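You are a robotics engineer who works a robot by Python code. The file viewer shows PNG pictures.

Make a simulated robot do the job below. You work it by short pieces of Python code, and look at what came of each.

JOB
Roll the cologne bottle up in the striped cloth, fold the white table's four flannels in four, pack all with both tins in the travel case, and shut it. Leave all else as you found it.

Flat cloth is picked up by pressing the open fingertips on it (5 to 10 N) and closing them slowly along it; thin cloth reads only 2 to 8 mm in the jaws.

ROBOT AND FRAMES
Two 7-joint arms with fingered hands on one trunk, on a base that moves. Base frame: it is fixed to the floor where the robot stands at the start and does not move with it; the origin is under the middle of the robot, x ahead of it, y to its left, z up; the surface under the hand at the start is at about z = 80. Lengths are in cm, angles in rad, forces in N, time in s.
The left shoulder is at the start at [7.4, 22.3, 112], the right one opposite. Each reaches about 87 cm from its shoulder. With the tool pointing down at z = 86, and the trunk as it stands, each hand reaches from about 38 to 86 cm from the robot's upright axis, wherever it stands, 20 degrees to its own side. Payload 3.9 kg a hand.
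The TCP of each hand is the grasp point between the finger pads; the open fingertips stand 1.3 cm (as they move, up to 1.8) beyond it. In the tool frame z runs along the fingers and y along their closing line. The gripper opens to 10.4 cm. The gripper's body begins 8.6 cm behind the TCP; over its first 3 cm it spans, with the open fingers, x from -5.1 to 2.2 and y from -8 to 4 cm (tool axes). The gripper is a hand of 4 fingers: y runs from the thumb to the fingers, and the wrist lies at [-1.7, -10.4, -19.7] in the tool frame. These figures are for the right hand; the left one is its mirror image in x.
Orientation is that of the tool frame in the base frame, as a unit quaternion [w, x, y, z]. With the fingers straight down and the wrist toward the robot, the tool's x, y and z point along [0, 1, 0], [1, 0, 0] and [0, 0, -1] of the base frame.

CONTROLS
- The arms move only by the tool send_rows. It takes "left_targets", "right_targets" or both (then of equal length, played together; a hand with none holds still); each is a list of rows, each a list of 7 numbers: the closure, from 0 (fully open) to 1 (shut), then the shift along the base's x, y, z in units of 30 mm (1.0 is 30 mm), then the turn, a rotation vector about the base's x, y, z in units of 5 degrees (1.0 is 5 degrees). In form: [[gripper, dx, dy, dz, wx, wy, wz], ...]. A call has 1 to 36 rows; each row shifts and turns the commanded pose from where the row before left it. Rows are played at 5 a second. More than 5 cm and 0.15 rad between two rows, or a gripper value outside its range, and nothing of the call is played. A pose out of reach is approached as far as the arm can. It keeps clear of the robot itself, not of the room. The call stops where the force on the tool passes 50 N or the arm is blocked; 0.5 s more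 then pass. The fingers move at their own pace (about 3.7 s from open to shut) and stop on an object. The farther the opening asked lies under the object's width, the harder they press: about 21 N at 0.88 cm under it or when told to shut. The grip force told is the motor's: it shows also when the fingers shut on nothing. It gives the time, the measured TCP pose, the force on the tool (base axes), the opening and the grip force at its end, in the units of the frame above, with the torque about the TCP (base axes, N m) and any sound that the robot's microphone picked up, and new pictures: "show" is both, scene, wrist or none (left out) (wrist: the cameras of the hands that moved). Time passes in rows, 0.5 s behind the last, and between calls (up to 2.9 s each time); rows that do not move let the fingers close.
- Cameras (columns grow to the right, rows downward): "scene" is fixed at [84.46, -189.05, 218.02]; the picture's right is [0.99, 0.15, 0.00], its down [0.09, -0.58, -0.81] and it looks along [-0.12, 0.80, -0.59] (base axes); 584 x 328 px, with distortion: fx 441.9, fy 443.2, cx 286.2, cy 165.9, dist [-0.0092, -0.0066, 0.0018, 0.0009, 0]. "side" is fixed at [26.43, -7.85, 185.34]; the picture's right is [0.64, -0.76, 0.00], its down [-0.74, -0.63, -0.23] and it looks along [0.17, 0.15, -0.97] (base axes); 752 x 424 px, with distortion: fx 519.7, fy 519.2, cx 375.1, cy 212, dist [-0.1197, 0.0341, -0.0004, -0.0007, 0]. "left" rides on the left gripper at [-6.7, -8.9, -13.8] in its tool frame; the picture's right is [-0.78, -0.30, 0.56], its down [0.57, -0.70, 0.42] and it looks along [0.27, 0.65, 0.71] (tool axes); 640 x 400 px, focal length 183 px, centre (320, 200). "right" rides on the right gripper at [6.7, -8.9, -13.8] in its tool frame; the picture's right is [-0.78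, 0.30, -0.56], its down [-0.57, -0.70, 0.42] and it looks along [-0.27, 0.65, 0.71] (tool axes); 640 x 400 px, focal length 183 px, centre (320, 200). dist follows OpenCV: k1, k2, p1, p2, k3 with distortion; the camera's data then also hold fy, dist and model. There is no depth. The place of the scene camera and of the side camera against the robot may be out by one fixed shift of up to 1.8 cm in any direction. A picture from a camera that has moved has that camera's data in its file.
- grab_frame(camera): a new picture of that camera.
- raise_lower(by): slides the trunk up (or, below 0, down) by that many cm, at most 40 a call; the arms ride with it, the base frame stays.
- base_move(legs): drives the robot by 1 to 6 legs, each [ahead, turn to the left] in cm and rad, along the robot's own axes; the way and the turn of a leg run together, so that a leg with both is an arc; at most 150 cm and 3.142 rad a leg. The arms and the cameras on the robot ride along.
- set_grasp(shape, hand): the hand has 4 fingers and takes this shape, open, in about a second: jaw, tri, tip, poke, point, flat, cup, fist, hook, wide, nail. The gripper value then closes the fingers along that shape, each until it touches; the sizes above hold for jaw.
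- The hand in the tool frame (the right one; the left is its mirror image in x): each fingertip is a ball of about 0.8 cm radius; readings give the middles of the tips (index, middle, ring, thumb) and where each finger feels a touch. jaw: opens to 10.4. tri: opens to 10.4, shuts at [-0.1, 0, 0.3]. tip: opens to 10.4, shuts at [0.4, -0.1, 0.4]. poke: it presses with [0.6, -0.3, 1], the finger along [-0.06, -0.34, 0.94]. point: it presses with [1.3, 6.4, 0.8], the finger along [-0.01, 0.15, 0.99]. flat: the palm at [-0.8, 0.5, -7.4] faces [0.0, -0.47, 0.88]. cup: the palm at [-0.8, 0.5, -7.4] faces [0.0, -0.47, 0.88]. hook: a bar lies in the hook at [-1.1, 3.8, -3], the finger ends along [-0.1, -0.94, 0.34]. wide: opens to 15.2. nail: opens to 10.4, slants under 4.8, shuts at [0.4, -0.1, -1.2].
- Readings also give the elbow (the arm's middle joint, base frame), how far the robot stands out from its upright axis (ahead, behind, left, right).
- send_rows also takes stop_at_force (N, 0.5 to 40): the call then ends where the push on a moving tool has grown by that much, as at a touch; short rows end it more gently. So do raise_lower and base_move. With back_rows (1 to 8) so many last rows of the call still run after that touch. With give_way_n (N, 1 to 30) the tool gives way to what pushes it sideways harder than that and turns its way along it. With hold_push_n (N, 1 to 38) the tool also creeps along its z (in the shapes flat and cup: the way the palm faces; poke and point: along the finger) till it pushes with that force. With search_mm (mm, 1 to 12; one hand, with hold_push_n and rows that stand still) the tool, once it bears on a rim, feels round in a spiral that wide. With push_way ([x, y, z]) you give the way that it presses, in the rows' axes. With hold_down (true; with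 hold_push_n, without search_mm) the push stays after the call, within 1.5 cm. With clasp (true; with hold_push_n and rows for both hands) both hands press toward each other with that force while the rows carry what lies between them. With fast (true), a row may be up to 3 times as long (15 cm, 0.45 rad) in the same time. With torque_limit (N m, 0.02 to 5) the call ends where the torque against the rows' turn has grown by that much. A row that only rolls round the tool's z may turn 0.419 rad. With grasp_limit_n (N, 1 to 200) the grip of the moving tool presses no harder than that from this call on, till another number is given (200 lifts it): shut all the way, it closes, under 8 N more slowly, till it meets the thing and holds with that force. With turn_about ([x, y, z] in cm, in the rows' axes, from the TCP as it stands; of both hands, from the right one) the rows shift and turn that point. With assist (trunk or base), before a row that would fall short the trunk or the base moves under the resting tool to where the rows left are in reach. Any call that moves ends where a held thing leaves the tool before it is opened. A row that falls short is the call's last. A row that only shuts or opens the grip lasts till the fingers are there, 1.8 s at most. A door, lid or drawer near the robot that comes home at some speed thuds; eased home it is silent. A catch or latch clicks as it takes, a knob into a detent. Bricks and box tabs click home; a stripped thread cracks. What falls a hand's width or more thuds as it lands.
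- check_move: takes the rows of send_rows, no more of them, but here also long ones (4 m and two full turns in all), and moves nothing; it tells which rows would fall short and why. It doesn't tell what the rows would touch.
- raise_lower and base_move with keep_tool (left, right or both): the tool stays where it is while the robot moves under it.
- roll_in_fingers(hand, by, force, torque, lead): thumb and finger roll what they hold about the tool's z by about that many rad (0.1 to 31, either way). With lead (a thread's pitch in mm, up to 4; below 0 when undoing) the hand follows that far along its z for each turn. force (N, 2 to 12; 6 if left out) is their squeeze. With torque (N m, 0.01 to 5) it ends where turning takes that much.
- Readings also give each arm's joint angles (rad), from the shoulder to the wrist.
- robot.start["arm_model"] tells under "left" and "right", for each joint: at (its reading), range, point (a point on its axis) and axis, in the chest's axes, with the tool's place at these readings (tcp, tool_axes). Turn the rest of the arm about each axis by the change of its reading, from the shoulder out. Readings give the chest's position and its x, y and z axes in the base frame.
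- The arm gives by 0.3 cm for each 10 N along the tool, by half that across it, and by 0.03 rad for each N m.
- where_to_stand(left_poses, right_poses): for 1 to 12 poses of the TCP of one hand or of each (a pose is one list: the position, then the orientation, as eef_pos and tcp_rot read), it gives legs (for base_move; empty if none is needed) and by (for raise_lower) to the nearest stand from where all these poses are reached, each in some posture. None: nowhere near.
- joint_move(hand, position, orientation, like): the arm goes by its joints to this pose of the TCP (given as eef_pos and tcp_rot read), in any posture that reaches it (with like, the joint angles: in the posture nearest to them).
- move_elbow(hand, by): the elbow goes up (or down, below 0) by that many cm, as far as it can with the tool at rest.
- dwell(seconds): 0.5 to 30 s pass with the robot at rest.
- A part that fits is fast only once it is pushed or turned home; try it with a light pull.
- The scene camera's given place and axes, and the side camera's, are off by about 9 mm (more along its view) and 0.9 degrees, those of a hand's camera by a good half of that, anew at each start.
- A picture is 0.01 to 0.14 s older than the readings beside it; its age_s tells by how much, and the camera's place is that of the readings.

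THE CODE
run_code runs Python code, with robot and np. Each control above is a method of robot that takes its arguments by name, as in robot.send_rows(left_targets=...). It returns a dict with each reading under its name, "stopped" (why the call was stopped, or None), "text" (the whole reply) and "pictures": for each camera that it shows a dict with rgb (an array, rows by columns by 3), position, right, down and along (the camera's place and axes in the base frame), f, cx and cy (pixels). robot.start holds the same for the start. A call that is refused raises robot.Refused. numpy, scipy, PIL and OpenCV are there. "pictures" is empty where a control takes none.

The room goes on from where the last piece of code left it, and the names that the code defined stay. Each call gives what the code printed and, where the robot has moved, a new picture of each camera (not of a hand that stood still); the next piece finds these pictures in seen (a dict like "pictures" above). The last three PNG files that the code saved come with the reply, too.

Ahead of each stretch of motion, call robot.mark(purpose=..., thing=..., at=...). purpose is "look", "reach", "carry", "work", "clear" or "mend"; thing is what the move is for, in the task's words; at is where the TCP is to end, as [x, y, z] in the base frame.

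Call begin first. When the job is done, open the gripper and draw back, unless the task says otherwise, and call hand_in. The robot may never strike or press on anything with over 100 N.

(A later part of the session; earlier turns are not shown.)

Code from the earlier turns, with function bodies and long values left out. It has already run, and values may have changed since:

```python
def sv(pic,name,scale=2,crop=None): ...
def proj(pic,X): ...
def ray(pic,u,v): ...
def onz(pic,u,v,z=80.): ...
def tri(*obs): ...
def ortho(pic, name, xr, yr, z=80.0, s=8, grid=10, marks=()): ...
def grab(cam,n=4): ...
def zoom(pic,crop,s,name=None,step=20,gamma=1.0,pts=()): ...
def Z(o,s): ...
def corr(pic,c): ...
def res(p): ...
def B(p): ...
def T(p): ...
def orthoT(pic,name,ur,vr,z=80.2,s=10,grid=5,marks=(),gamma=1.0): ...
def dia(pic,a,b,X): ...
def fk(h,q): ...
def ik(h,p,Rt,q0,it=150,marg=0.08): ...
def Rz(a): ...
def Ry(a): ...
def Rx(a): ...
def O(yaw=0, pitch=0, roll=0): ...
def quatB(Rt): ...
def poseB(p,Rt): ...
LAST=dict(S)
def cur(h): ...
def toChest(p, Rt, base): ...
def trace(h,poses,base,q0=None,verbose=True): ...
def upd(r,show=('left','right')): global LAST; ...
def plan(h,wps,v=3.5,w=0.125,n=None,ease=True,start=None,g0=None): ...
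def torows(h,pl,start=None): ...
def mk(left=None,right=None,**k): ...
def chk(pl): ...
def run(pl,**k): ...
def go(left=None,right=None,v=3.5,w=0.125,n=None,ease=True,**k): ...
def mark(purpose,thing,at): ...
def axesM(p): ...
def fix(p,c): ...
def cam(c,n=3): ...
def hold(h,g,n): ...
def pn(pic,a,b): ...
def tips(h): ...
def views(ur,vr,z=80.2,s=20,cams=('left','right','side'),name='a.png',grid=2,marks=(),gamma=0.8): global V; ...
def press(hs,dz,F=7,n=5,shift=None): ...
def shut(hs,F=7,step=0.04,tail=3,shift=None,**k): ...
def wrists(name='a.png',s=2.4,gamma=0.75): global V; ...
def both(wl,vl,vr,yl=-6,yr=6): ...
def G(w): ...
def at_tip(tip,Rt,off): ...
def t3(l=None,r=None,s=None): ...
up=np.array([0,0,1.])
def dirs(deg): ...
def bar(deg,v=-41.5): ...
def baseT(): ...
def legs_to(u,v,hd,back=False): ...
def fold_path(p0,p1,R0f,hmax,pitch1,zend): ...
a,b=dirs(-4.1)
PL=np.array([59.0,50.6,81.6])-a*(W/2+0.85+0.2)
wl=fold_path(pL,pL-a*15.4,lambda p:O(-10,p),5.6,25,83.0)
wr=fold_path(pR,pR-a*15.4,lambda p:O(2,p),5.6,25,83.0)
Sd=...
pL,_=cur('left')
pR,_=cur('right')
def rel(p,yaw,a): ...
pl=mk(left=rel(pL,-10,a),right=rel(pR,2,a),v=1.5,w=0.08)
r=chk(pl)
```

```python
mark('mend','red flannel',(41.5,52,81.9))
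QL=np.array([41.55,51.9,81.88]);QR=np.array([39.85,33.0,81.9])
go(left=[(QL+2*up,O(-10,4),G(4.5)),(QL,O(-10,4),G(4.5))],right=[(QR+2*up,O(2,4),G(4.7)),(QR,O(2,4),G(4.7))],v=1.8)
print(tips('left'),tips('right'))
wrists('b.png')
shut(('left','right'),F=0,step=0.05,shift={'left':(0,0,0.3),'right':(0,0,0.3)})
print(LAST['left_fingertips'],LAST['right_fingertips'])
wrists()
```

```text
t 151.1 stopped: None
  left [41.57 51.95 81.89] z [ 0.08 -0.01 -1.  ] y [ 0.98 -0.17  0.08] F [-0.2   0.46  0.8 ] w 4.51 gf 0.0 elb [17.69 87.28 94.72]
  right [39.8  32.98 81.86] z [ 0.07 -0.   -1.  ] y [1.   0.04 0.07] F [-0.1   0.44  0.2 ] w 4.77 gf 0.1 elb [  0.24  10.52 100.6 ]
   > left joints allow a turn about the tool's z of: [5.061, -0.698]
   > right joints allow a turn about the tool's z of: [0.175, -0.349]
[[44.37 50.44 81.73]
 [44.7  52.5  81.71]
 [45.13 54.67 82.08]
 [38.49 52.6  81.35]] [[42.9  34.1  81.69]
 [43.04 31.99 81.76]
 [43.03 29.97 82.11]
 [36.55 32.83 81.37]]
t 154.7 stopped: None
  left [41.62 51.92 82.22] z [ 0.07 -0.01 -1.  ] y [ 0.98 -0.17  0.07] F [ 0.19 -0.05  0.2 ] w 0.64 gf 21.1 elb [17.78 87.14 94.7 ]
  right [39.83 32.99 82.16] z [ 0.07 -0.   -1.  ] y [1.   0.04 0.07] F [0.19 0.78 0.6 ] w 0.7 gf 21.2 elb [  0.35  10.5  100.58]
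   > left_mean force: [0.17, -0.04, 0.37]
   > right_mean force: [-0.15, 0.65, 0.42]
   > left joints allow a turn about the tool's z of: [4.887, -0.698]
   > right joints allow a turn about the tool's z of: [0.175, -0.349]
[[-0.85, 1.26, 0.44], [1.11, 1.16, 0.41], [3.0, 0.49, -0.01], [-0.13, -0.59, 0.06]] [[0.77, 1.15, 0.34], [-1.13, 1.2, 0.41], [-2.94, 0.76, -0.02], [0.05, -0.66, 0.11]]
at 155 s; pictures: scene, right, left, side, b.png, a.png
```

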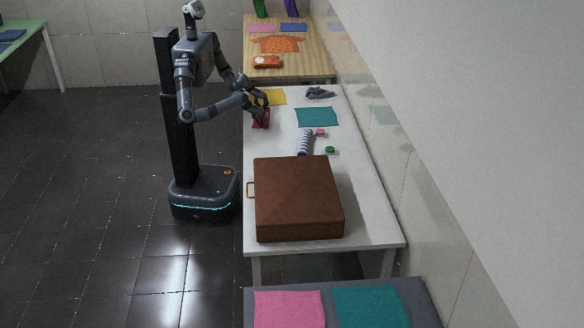

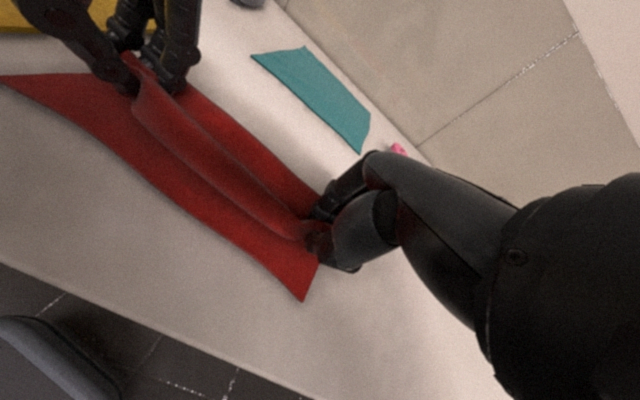

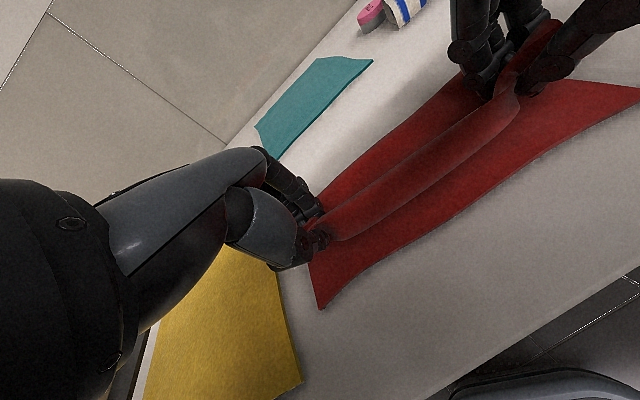

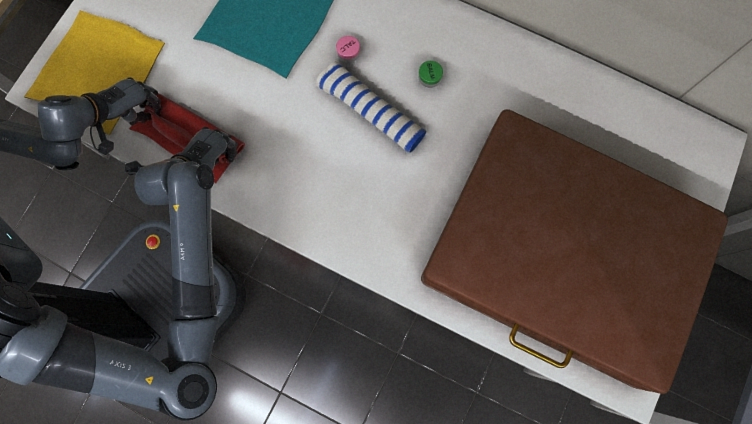

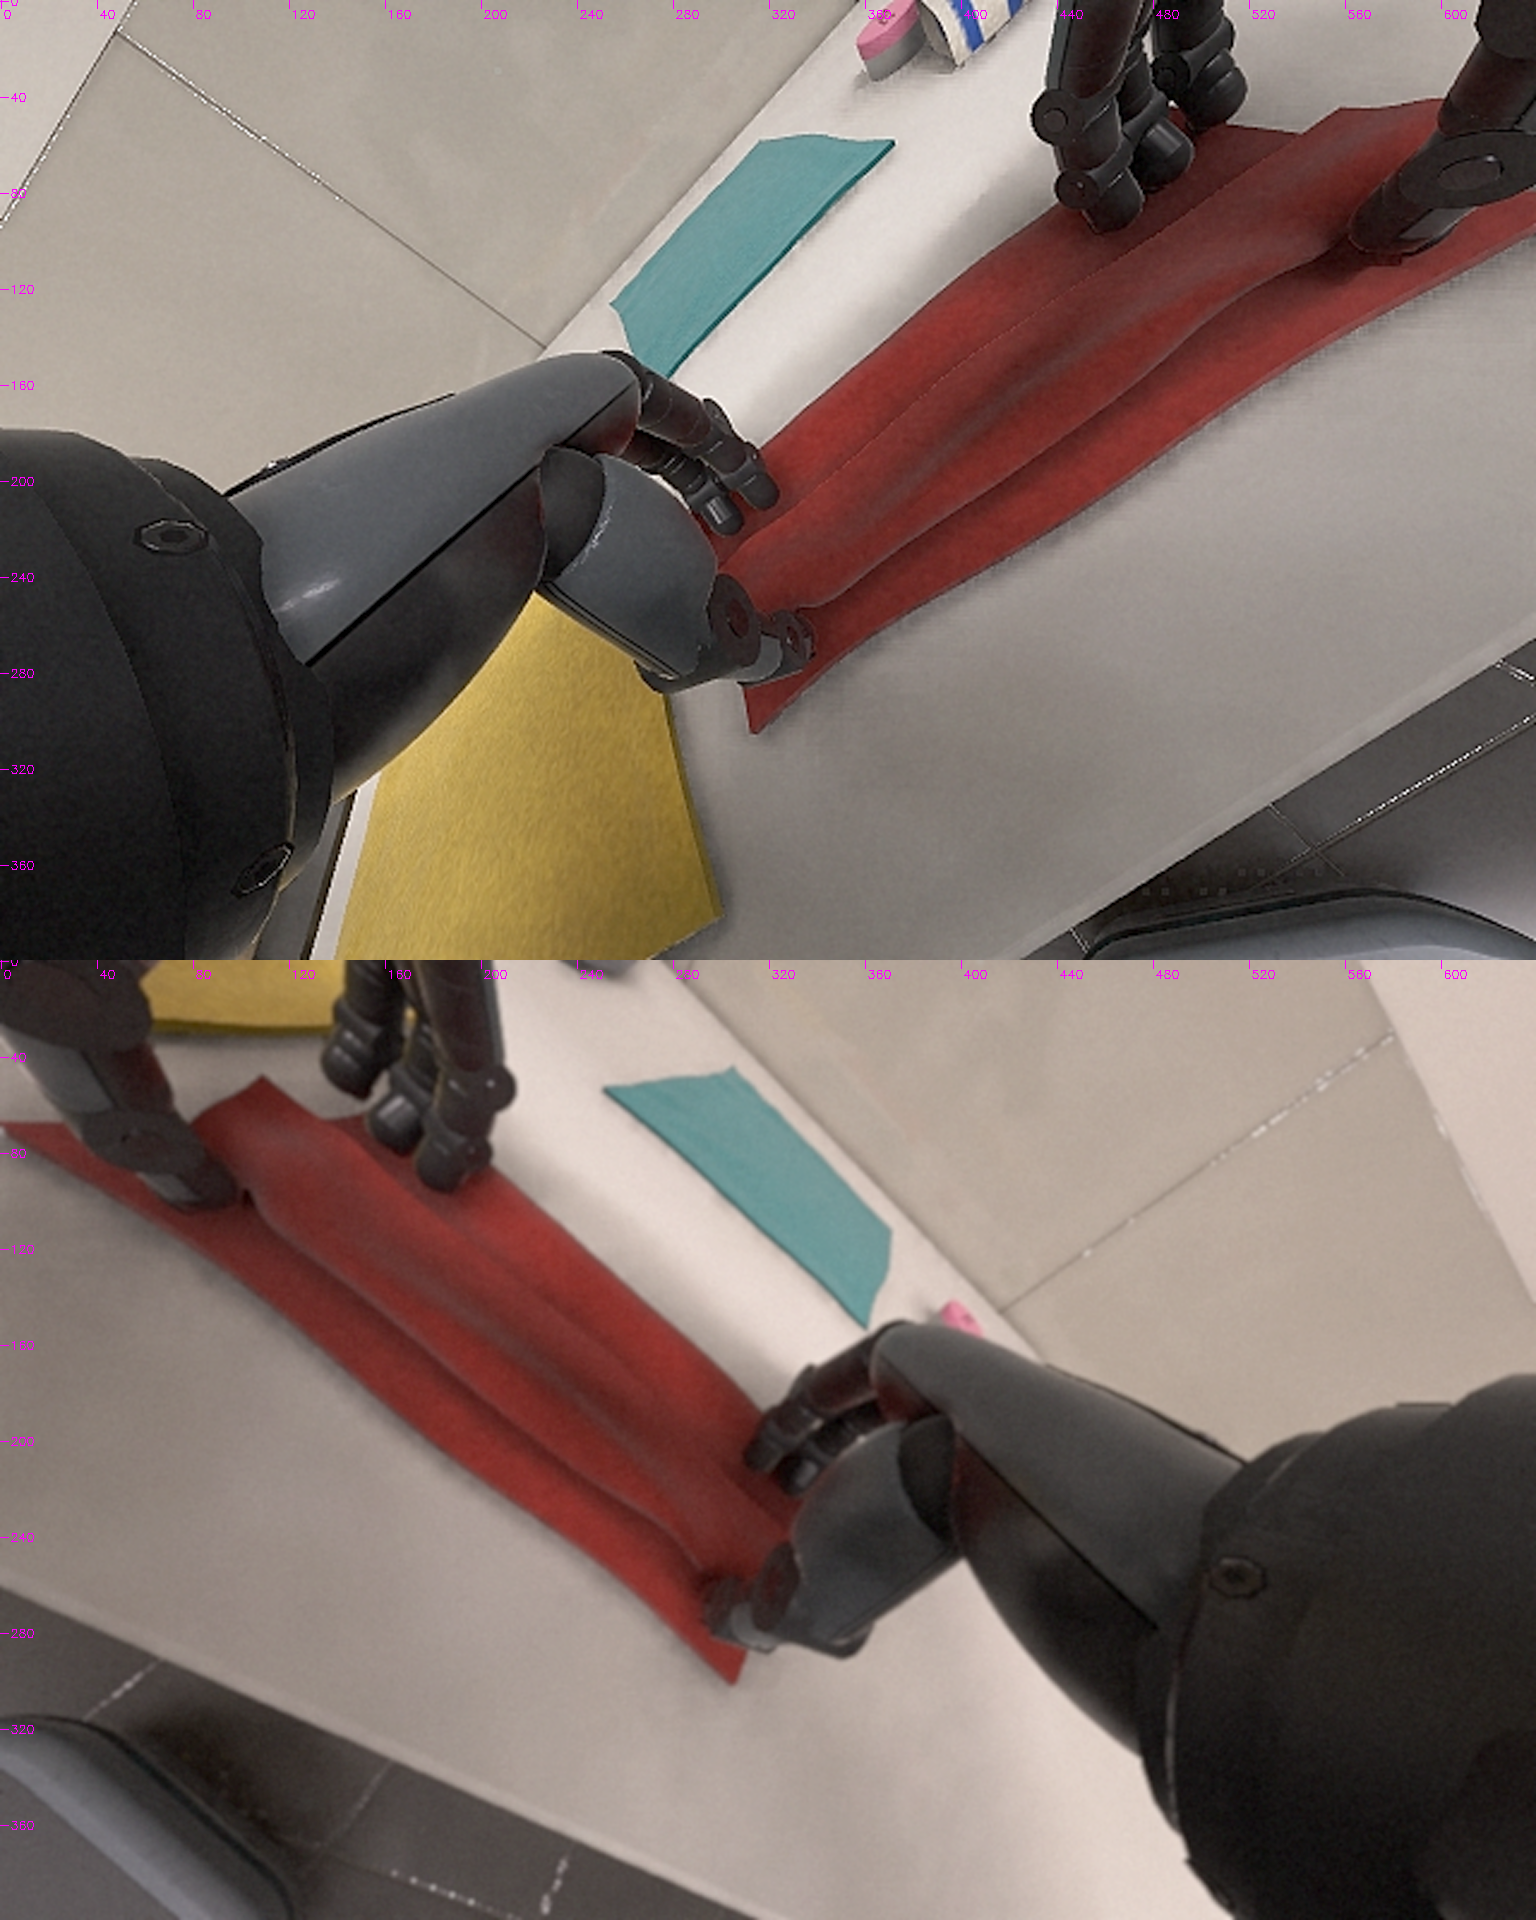

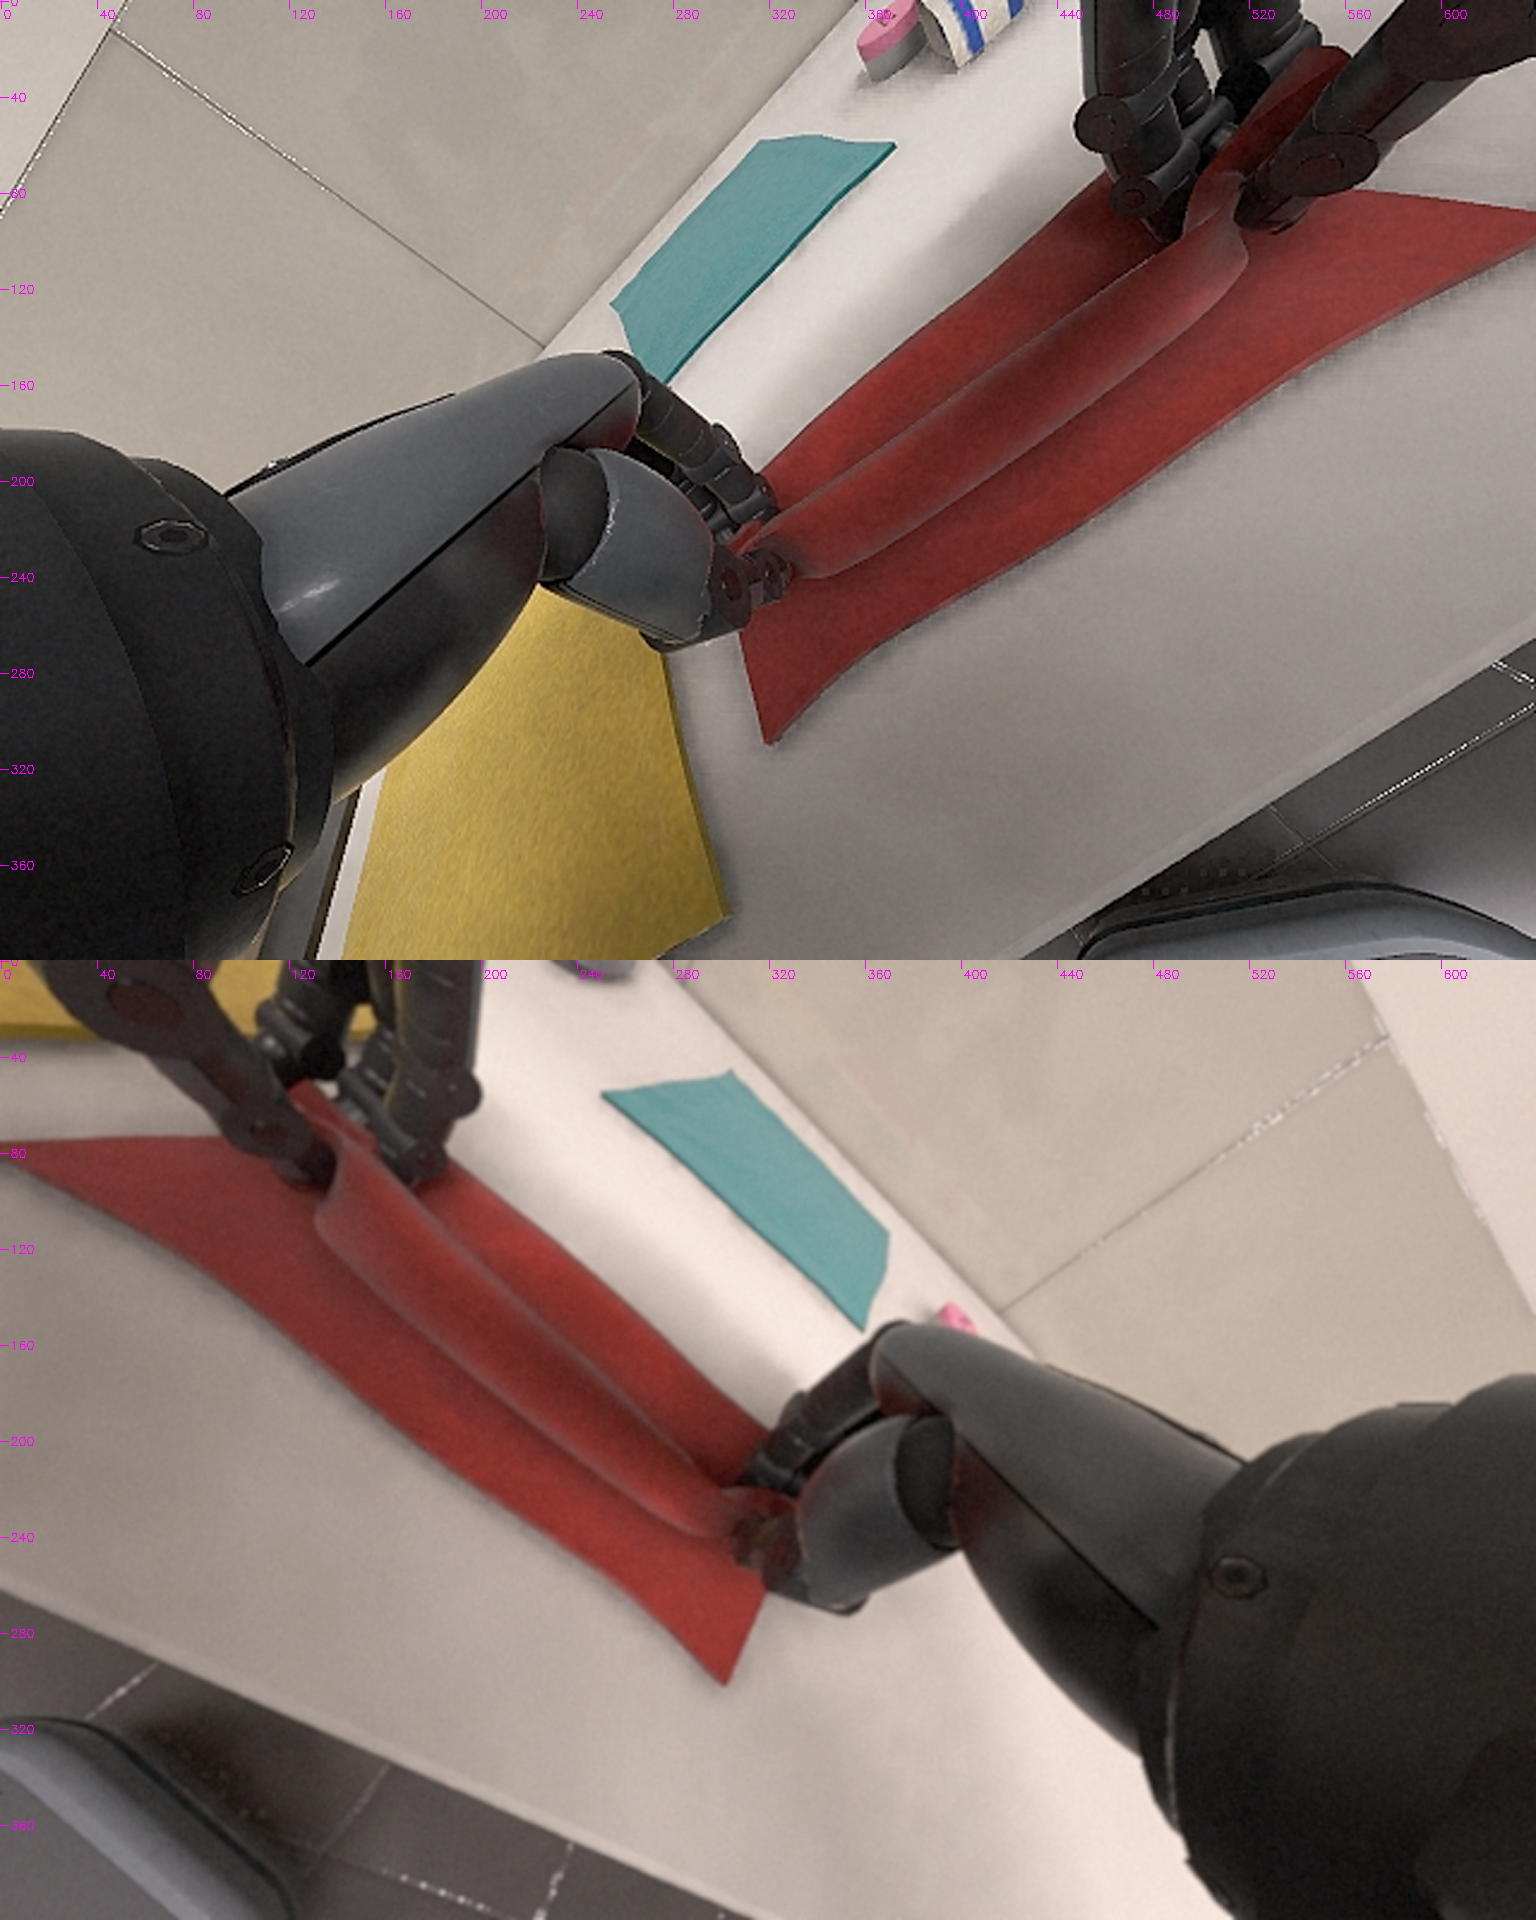

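```python
pL,_=cur('left');pR,_=cur('right')
go(left=[(pL+1.5*a+4*up,O(-10,2),1),(pL+5.0*a+8.0*up,O(-10,0),1)],right=[(pR+1.5*a+4*up,O(2,2),1),(pR+5.2*a+8.0*up,O(2,0),1)],v=1.5)
wrists()
views((30,56),(24,60),80.4,22,name='c.png')
```

```text
t 157.0 stopped: None
  left [46.62 51.58 90.26] z [ 0.01 -0.01 -1.  ] y [ 0.98 -0.18  0.01] F [-0.07 -0.29 -0.2 ] w 0.29 gf 21.0 elb [23.41 83.96 95.41]
  right [45.05 32.68 90.18] z [ 0.  0. -1.] y [1.   0.04 0.  ] F [-0.03  0.73 -0.1 ] w 0.54 gf 21.7 elb [  8.01   9.59 103.22]
   > left joints allow a turn about the tool's z of: [4.538, -0.524]
   > right joints allow a turn about the tool's z of: [1.047, -0.349]
at 157 s; pictures: scene, right, left, side, a.png, c.png
```

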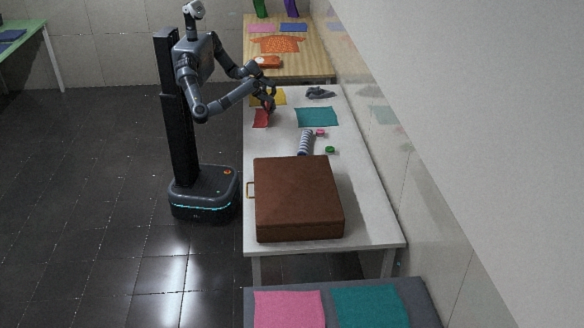

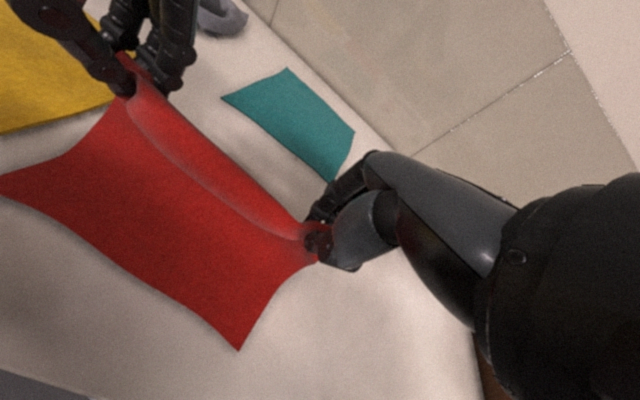

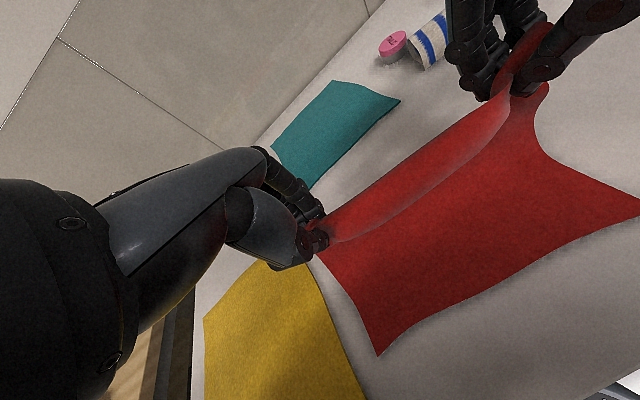

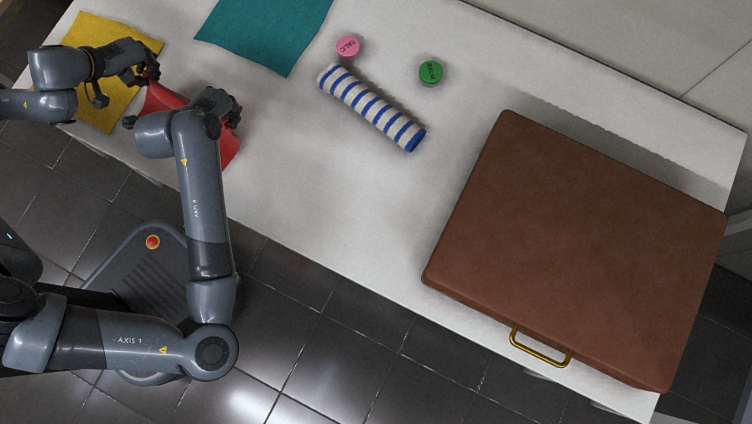

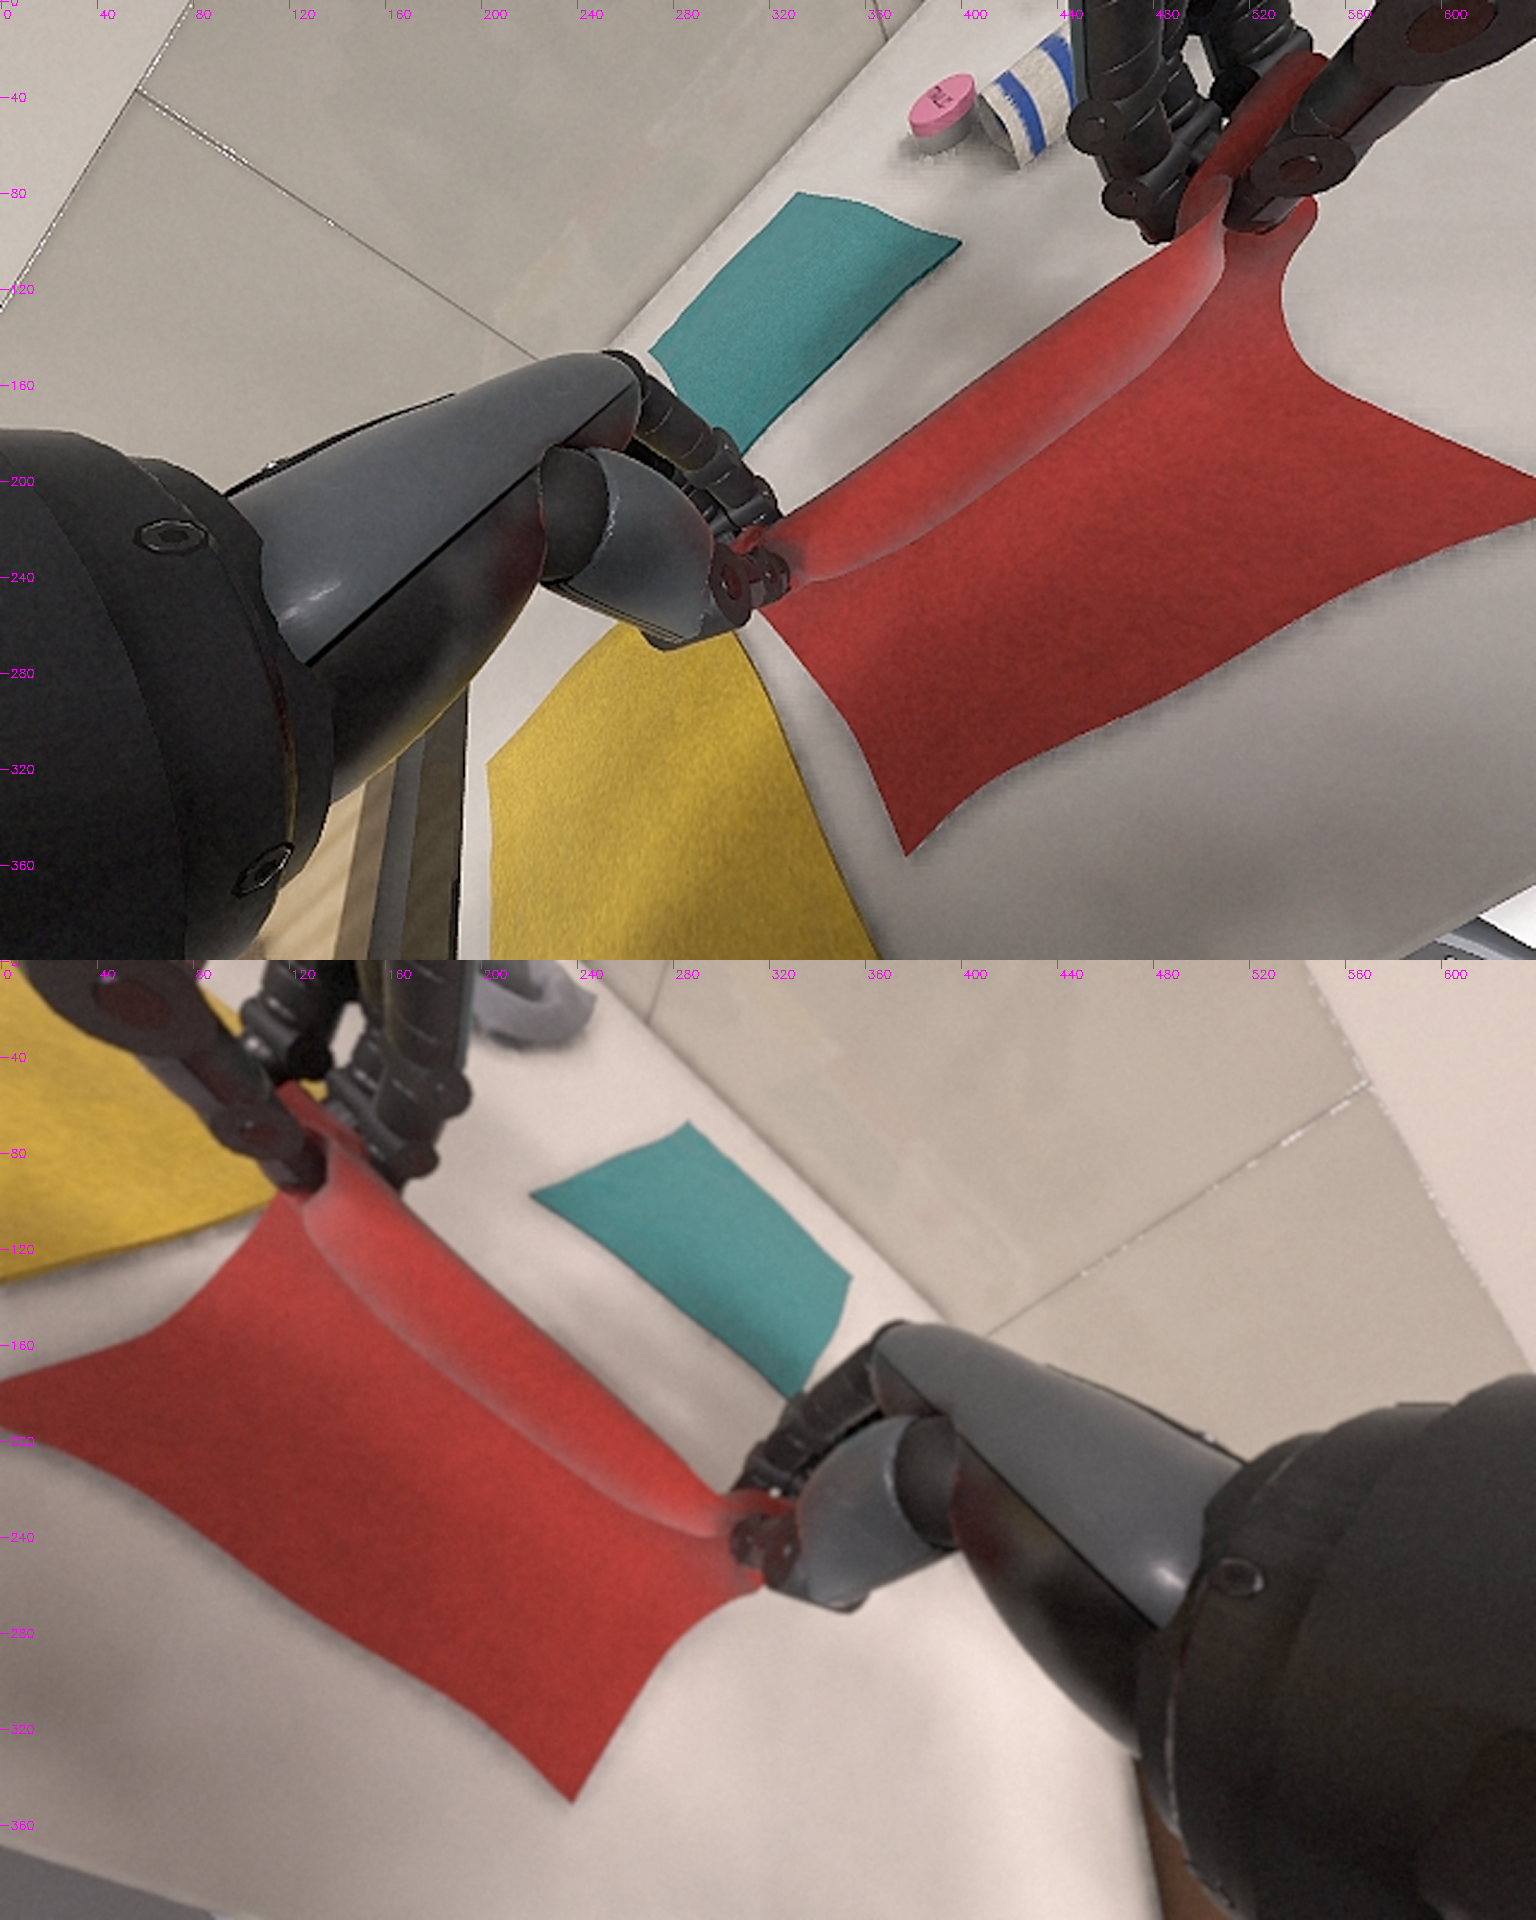

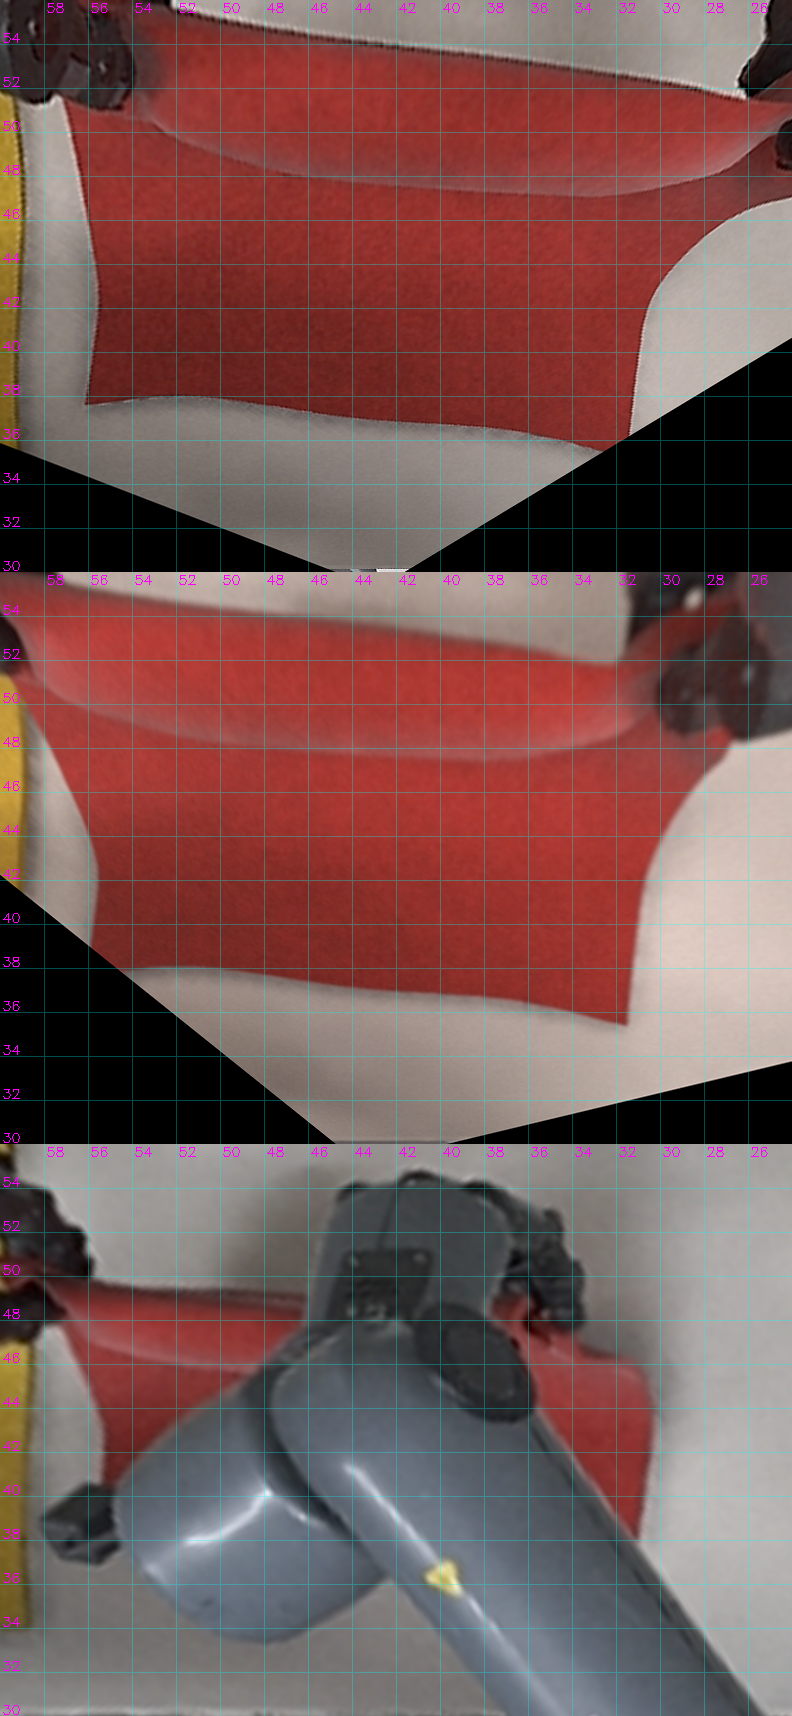

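```python
import inspect
print(cur('left'),cur('right'))
```

```text
(array([46.62, 51.58, 90.26]), array([[ 0.18,  0.98,  0.01],
       [ 0.98, -0.18, -0.01],
       [-0.  ,  0.01, -1.  ]])) (array([45.05, 32.68, 90.18]), array([[-0.04,  1.  ,  0.  ],
       [ 1.  ,  0.04,  0.  ],
       [ 0.  ,  0.  , -1.  ]]))
at 157 s; pictures: none, as the robot has not moved
```

```python
wrists('a.png')
s=cam('side');zoom(s,(0,0,752,424),2,'b.png',40,0.8)
sc=cam('scene');zoom(sc,(0,0,584,328),2.6,'c.png',40,0.8)
```

```text
at 157 s; pictures: a.png, b.png, c.png
```

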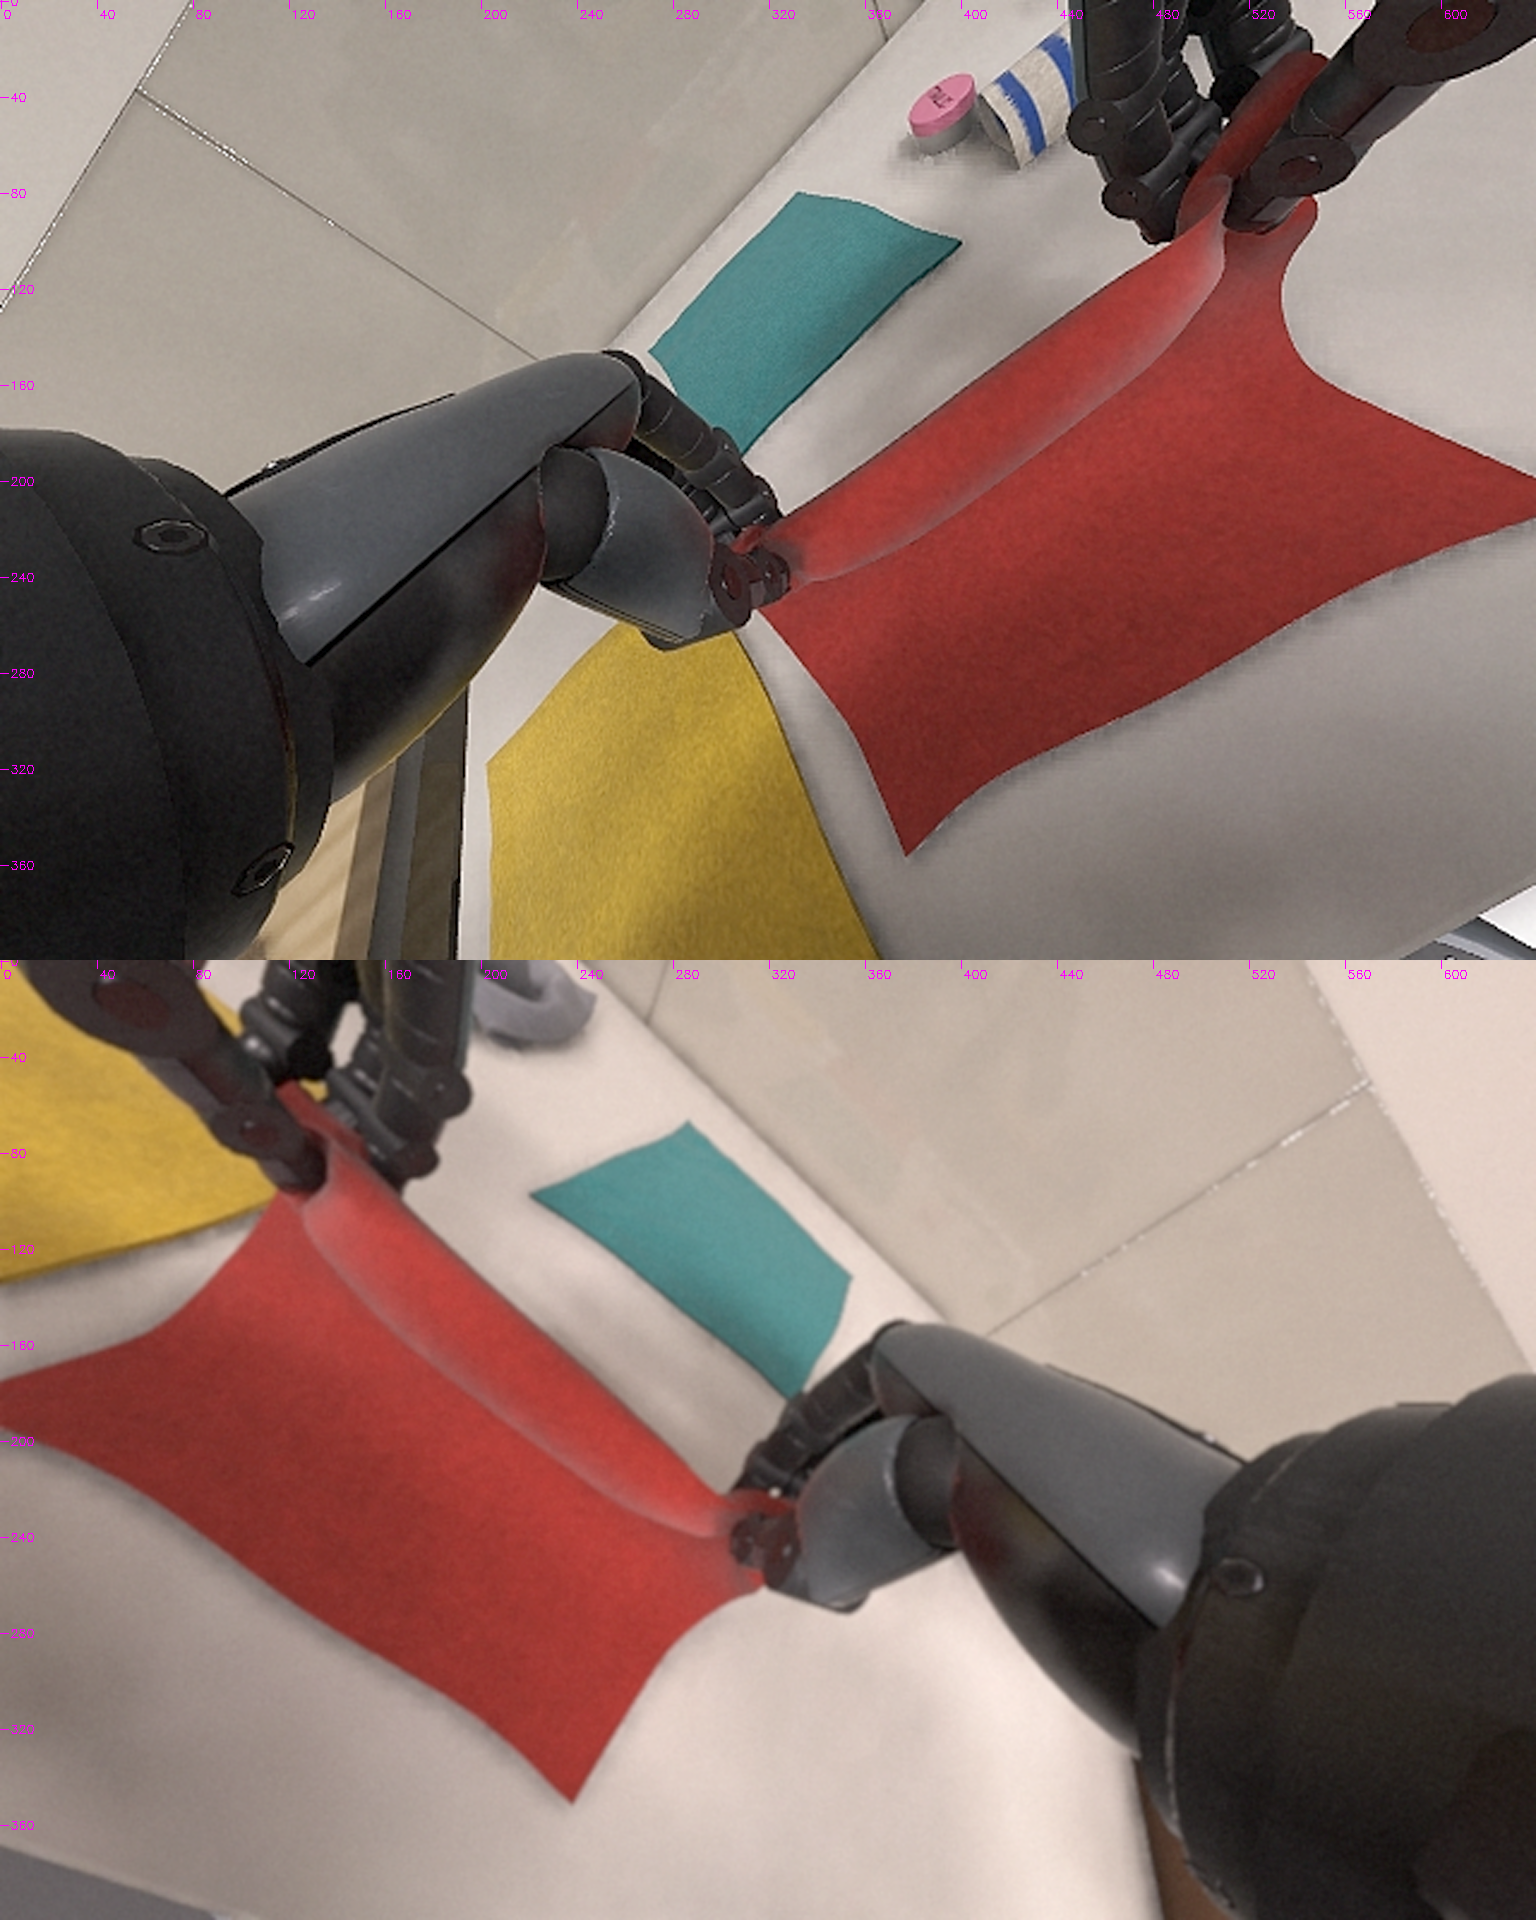

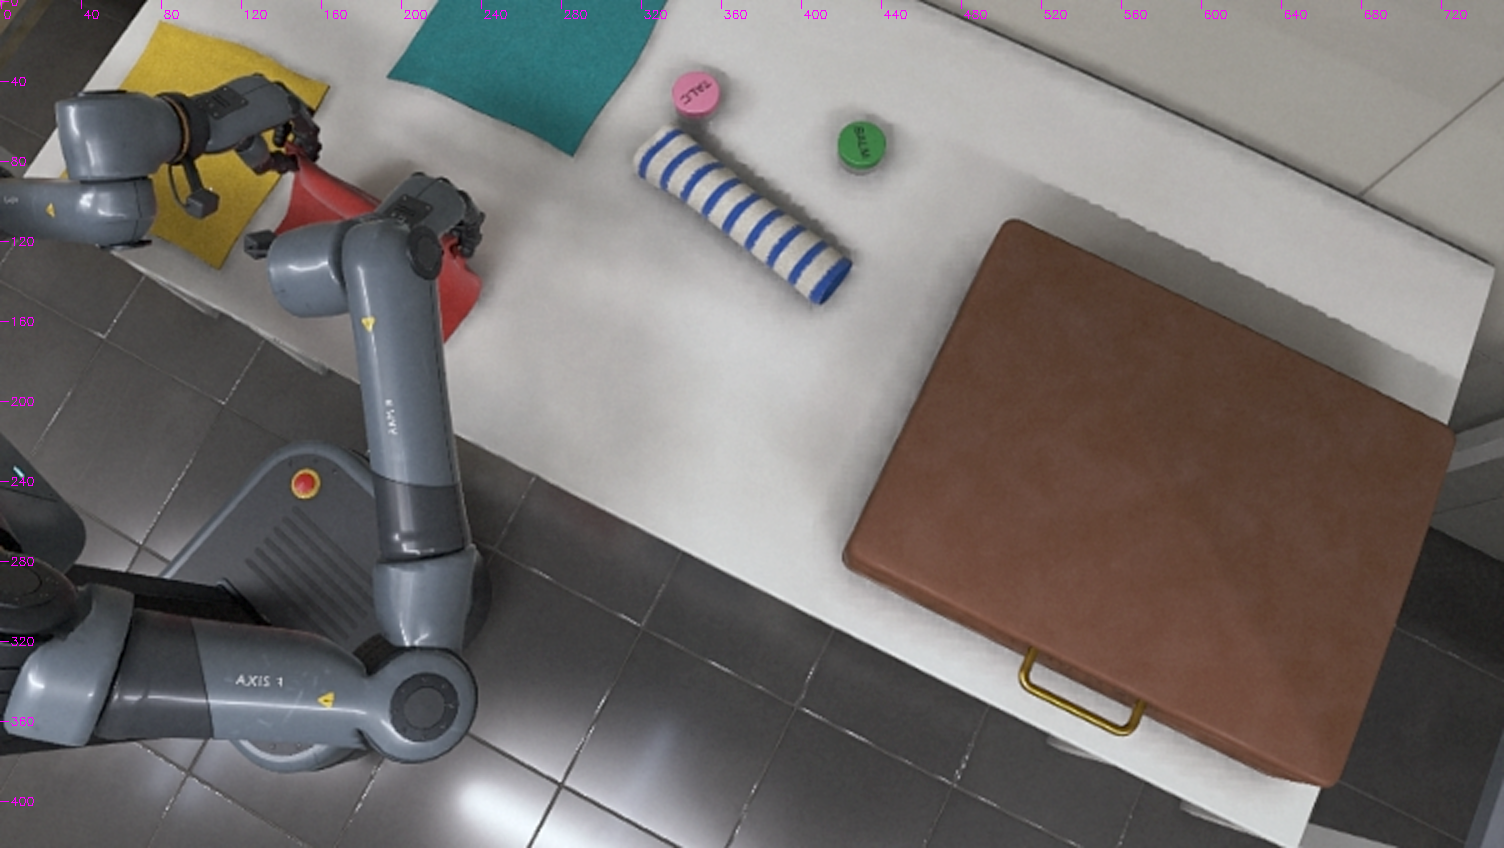

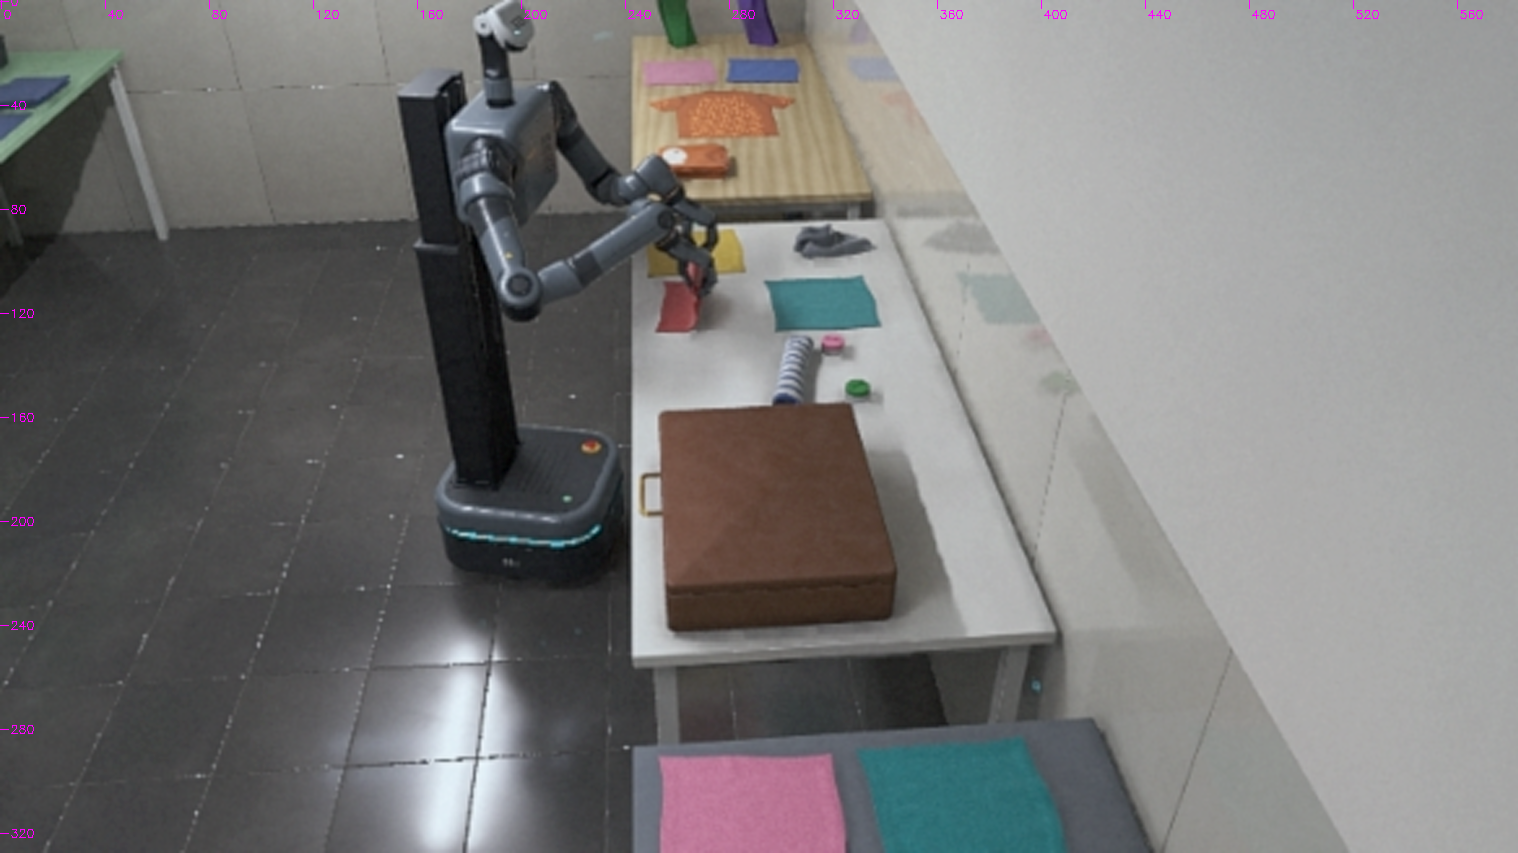

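```python
a,b=dirs(-4.1)
pL,_=cur('left');pR,_=cur('right')
def lay(p,d,yaw):
    f=lambda s,z:np.array([*(p-a*s)[:2],z])
    return [(f(d*0.55,87.3),O(yaw,10),1),(f(d*0.9,84.3),O(yaw,19),1),(f(d,82.4),O(yaw,25),1)]
pl=mk(left=lay(pL,5.3,-10),right=lay(pR,5.5,2),v=2.0)
r=chk(pl)
if 'every row' in r['text']:
    mark('work','red flannel',pl['left'][-1][0])
    run(pl)
    views((30,56),(26,62),z=81,s=22,cams=('left','right'),name='a.png')
    wrists('b.png')
```

```text
7 rows: every row is in reach
left fingertips at the last pose, as now bent (base frame): [[29.4, 59.4, 82.5], [29.2, 61.3, 82.3], [28.2, 63.1, 82.5], [27.6, 60.0, 82.0]]
right fingertips at the last pose, as now bent (base frame): [[31.7, 42.4, 82.5], [32.2, 40.6, 82.5], [32.0, 38.5, 82.6], [30.3, 41.2, 82.0]]
t 159.2 stopped: None
  left [41.28 51.96 82.31] z [ 0.42 -0.07 -0.91] y [ 0.89 -0.16  0.42] F [-0.54 -1.41  0.  ] w 0.32 gf 21.0 elb [15.79 89.99 95.61]
  right [39.47 32.9  82.47] z [ 0.42  0.02 -0.91] y [0.91 0.03 0.42] F [-0.26  1.91  0.  ] w 0.48 gf 20.8 elb [-11.63  21.49  95.4 ]
   > left joints allow a turn about the tool's z of: [2.443, -1.047]
   > right joints allow a turn about the tool's z of: [0.0, -0.698]
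at 159 s; pictures: scene, right, left, side, a.png, b.png
```

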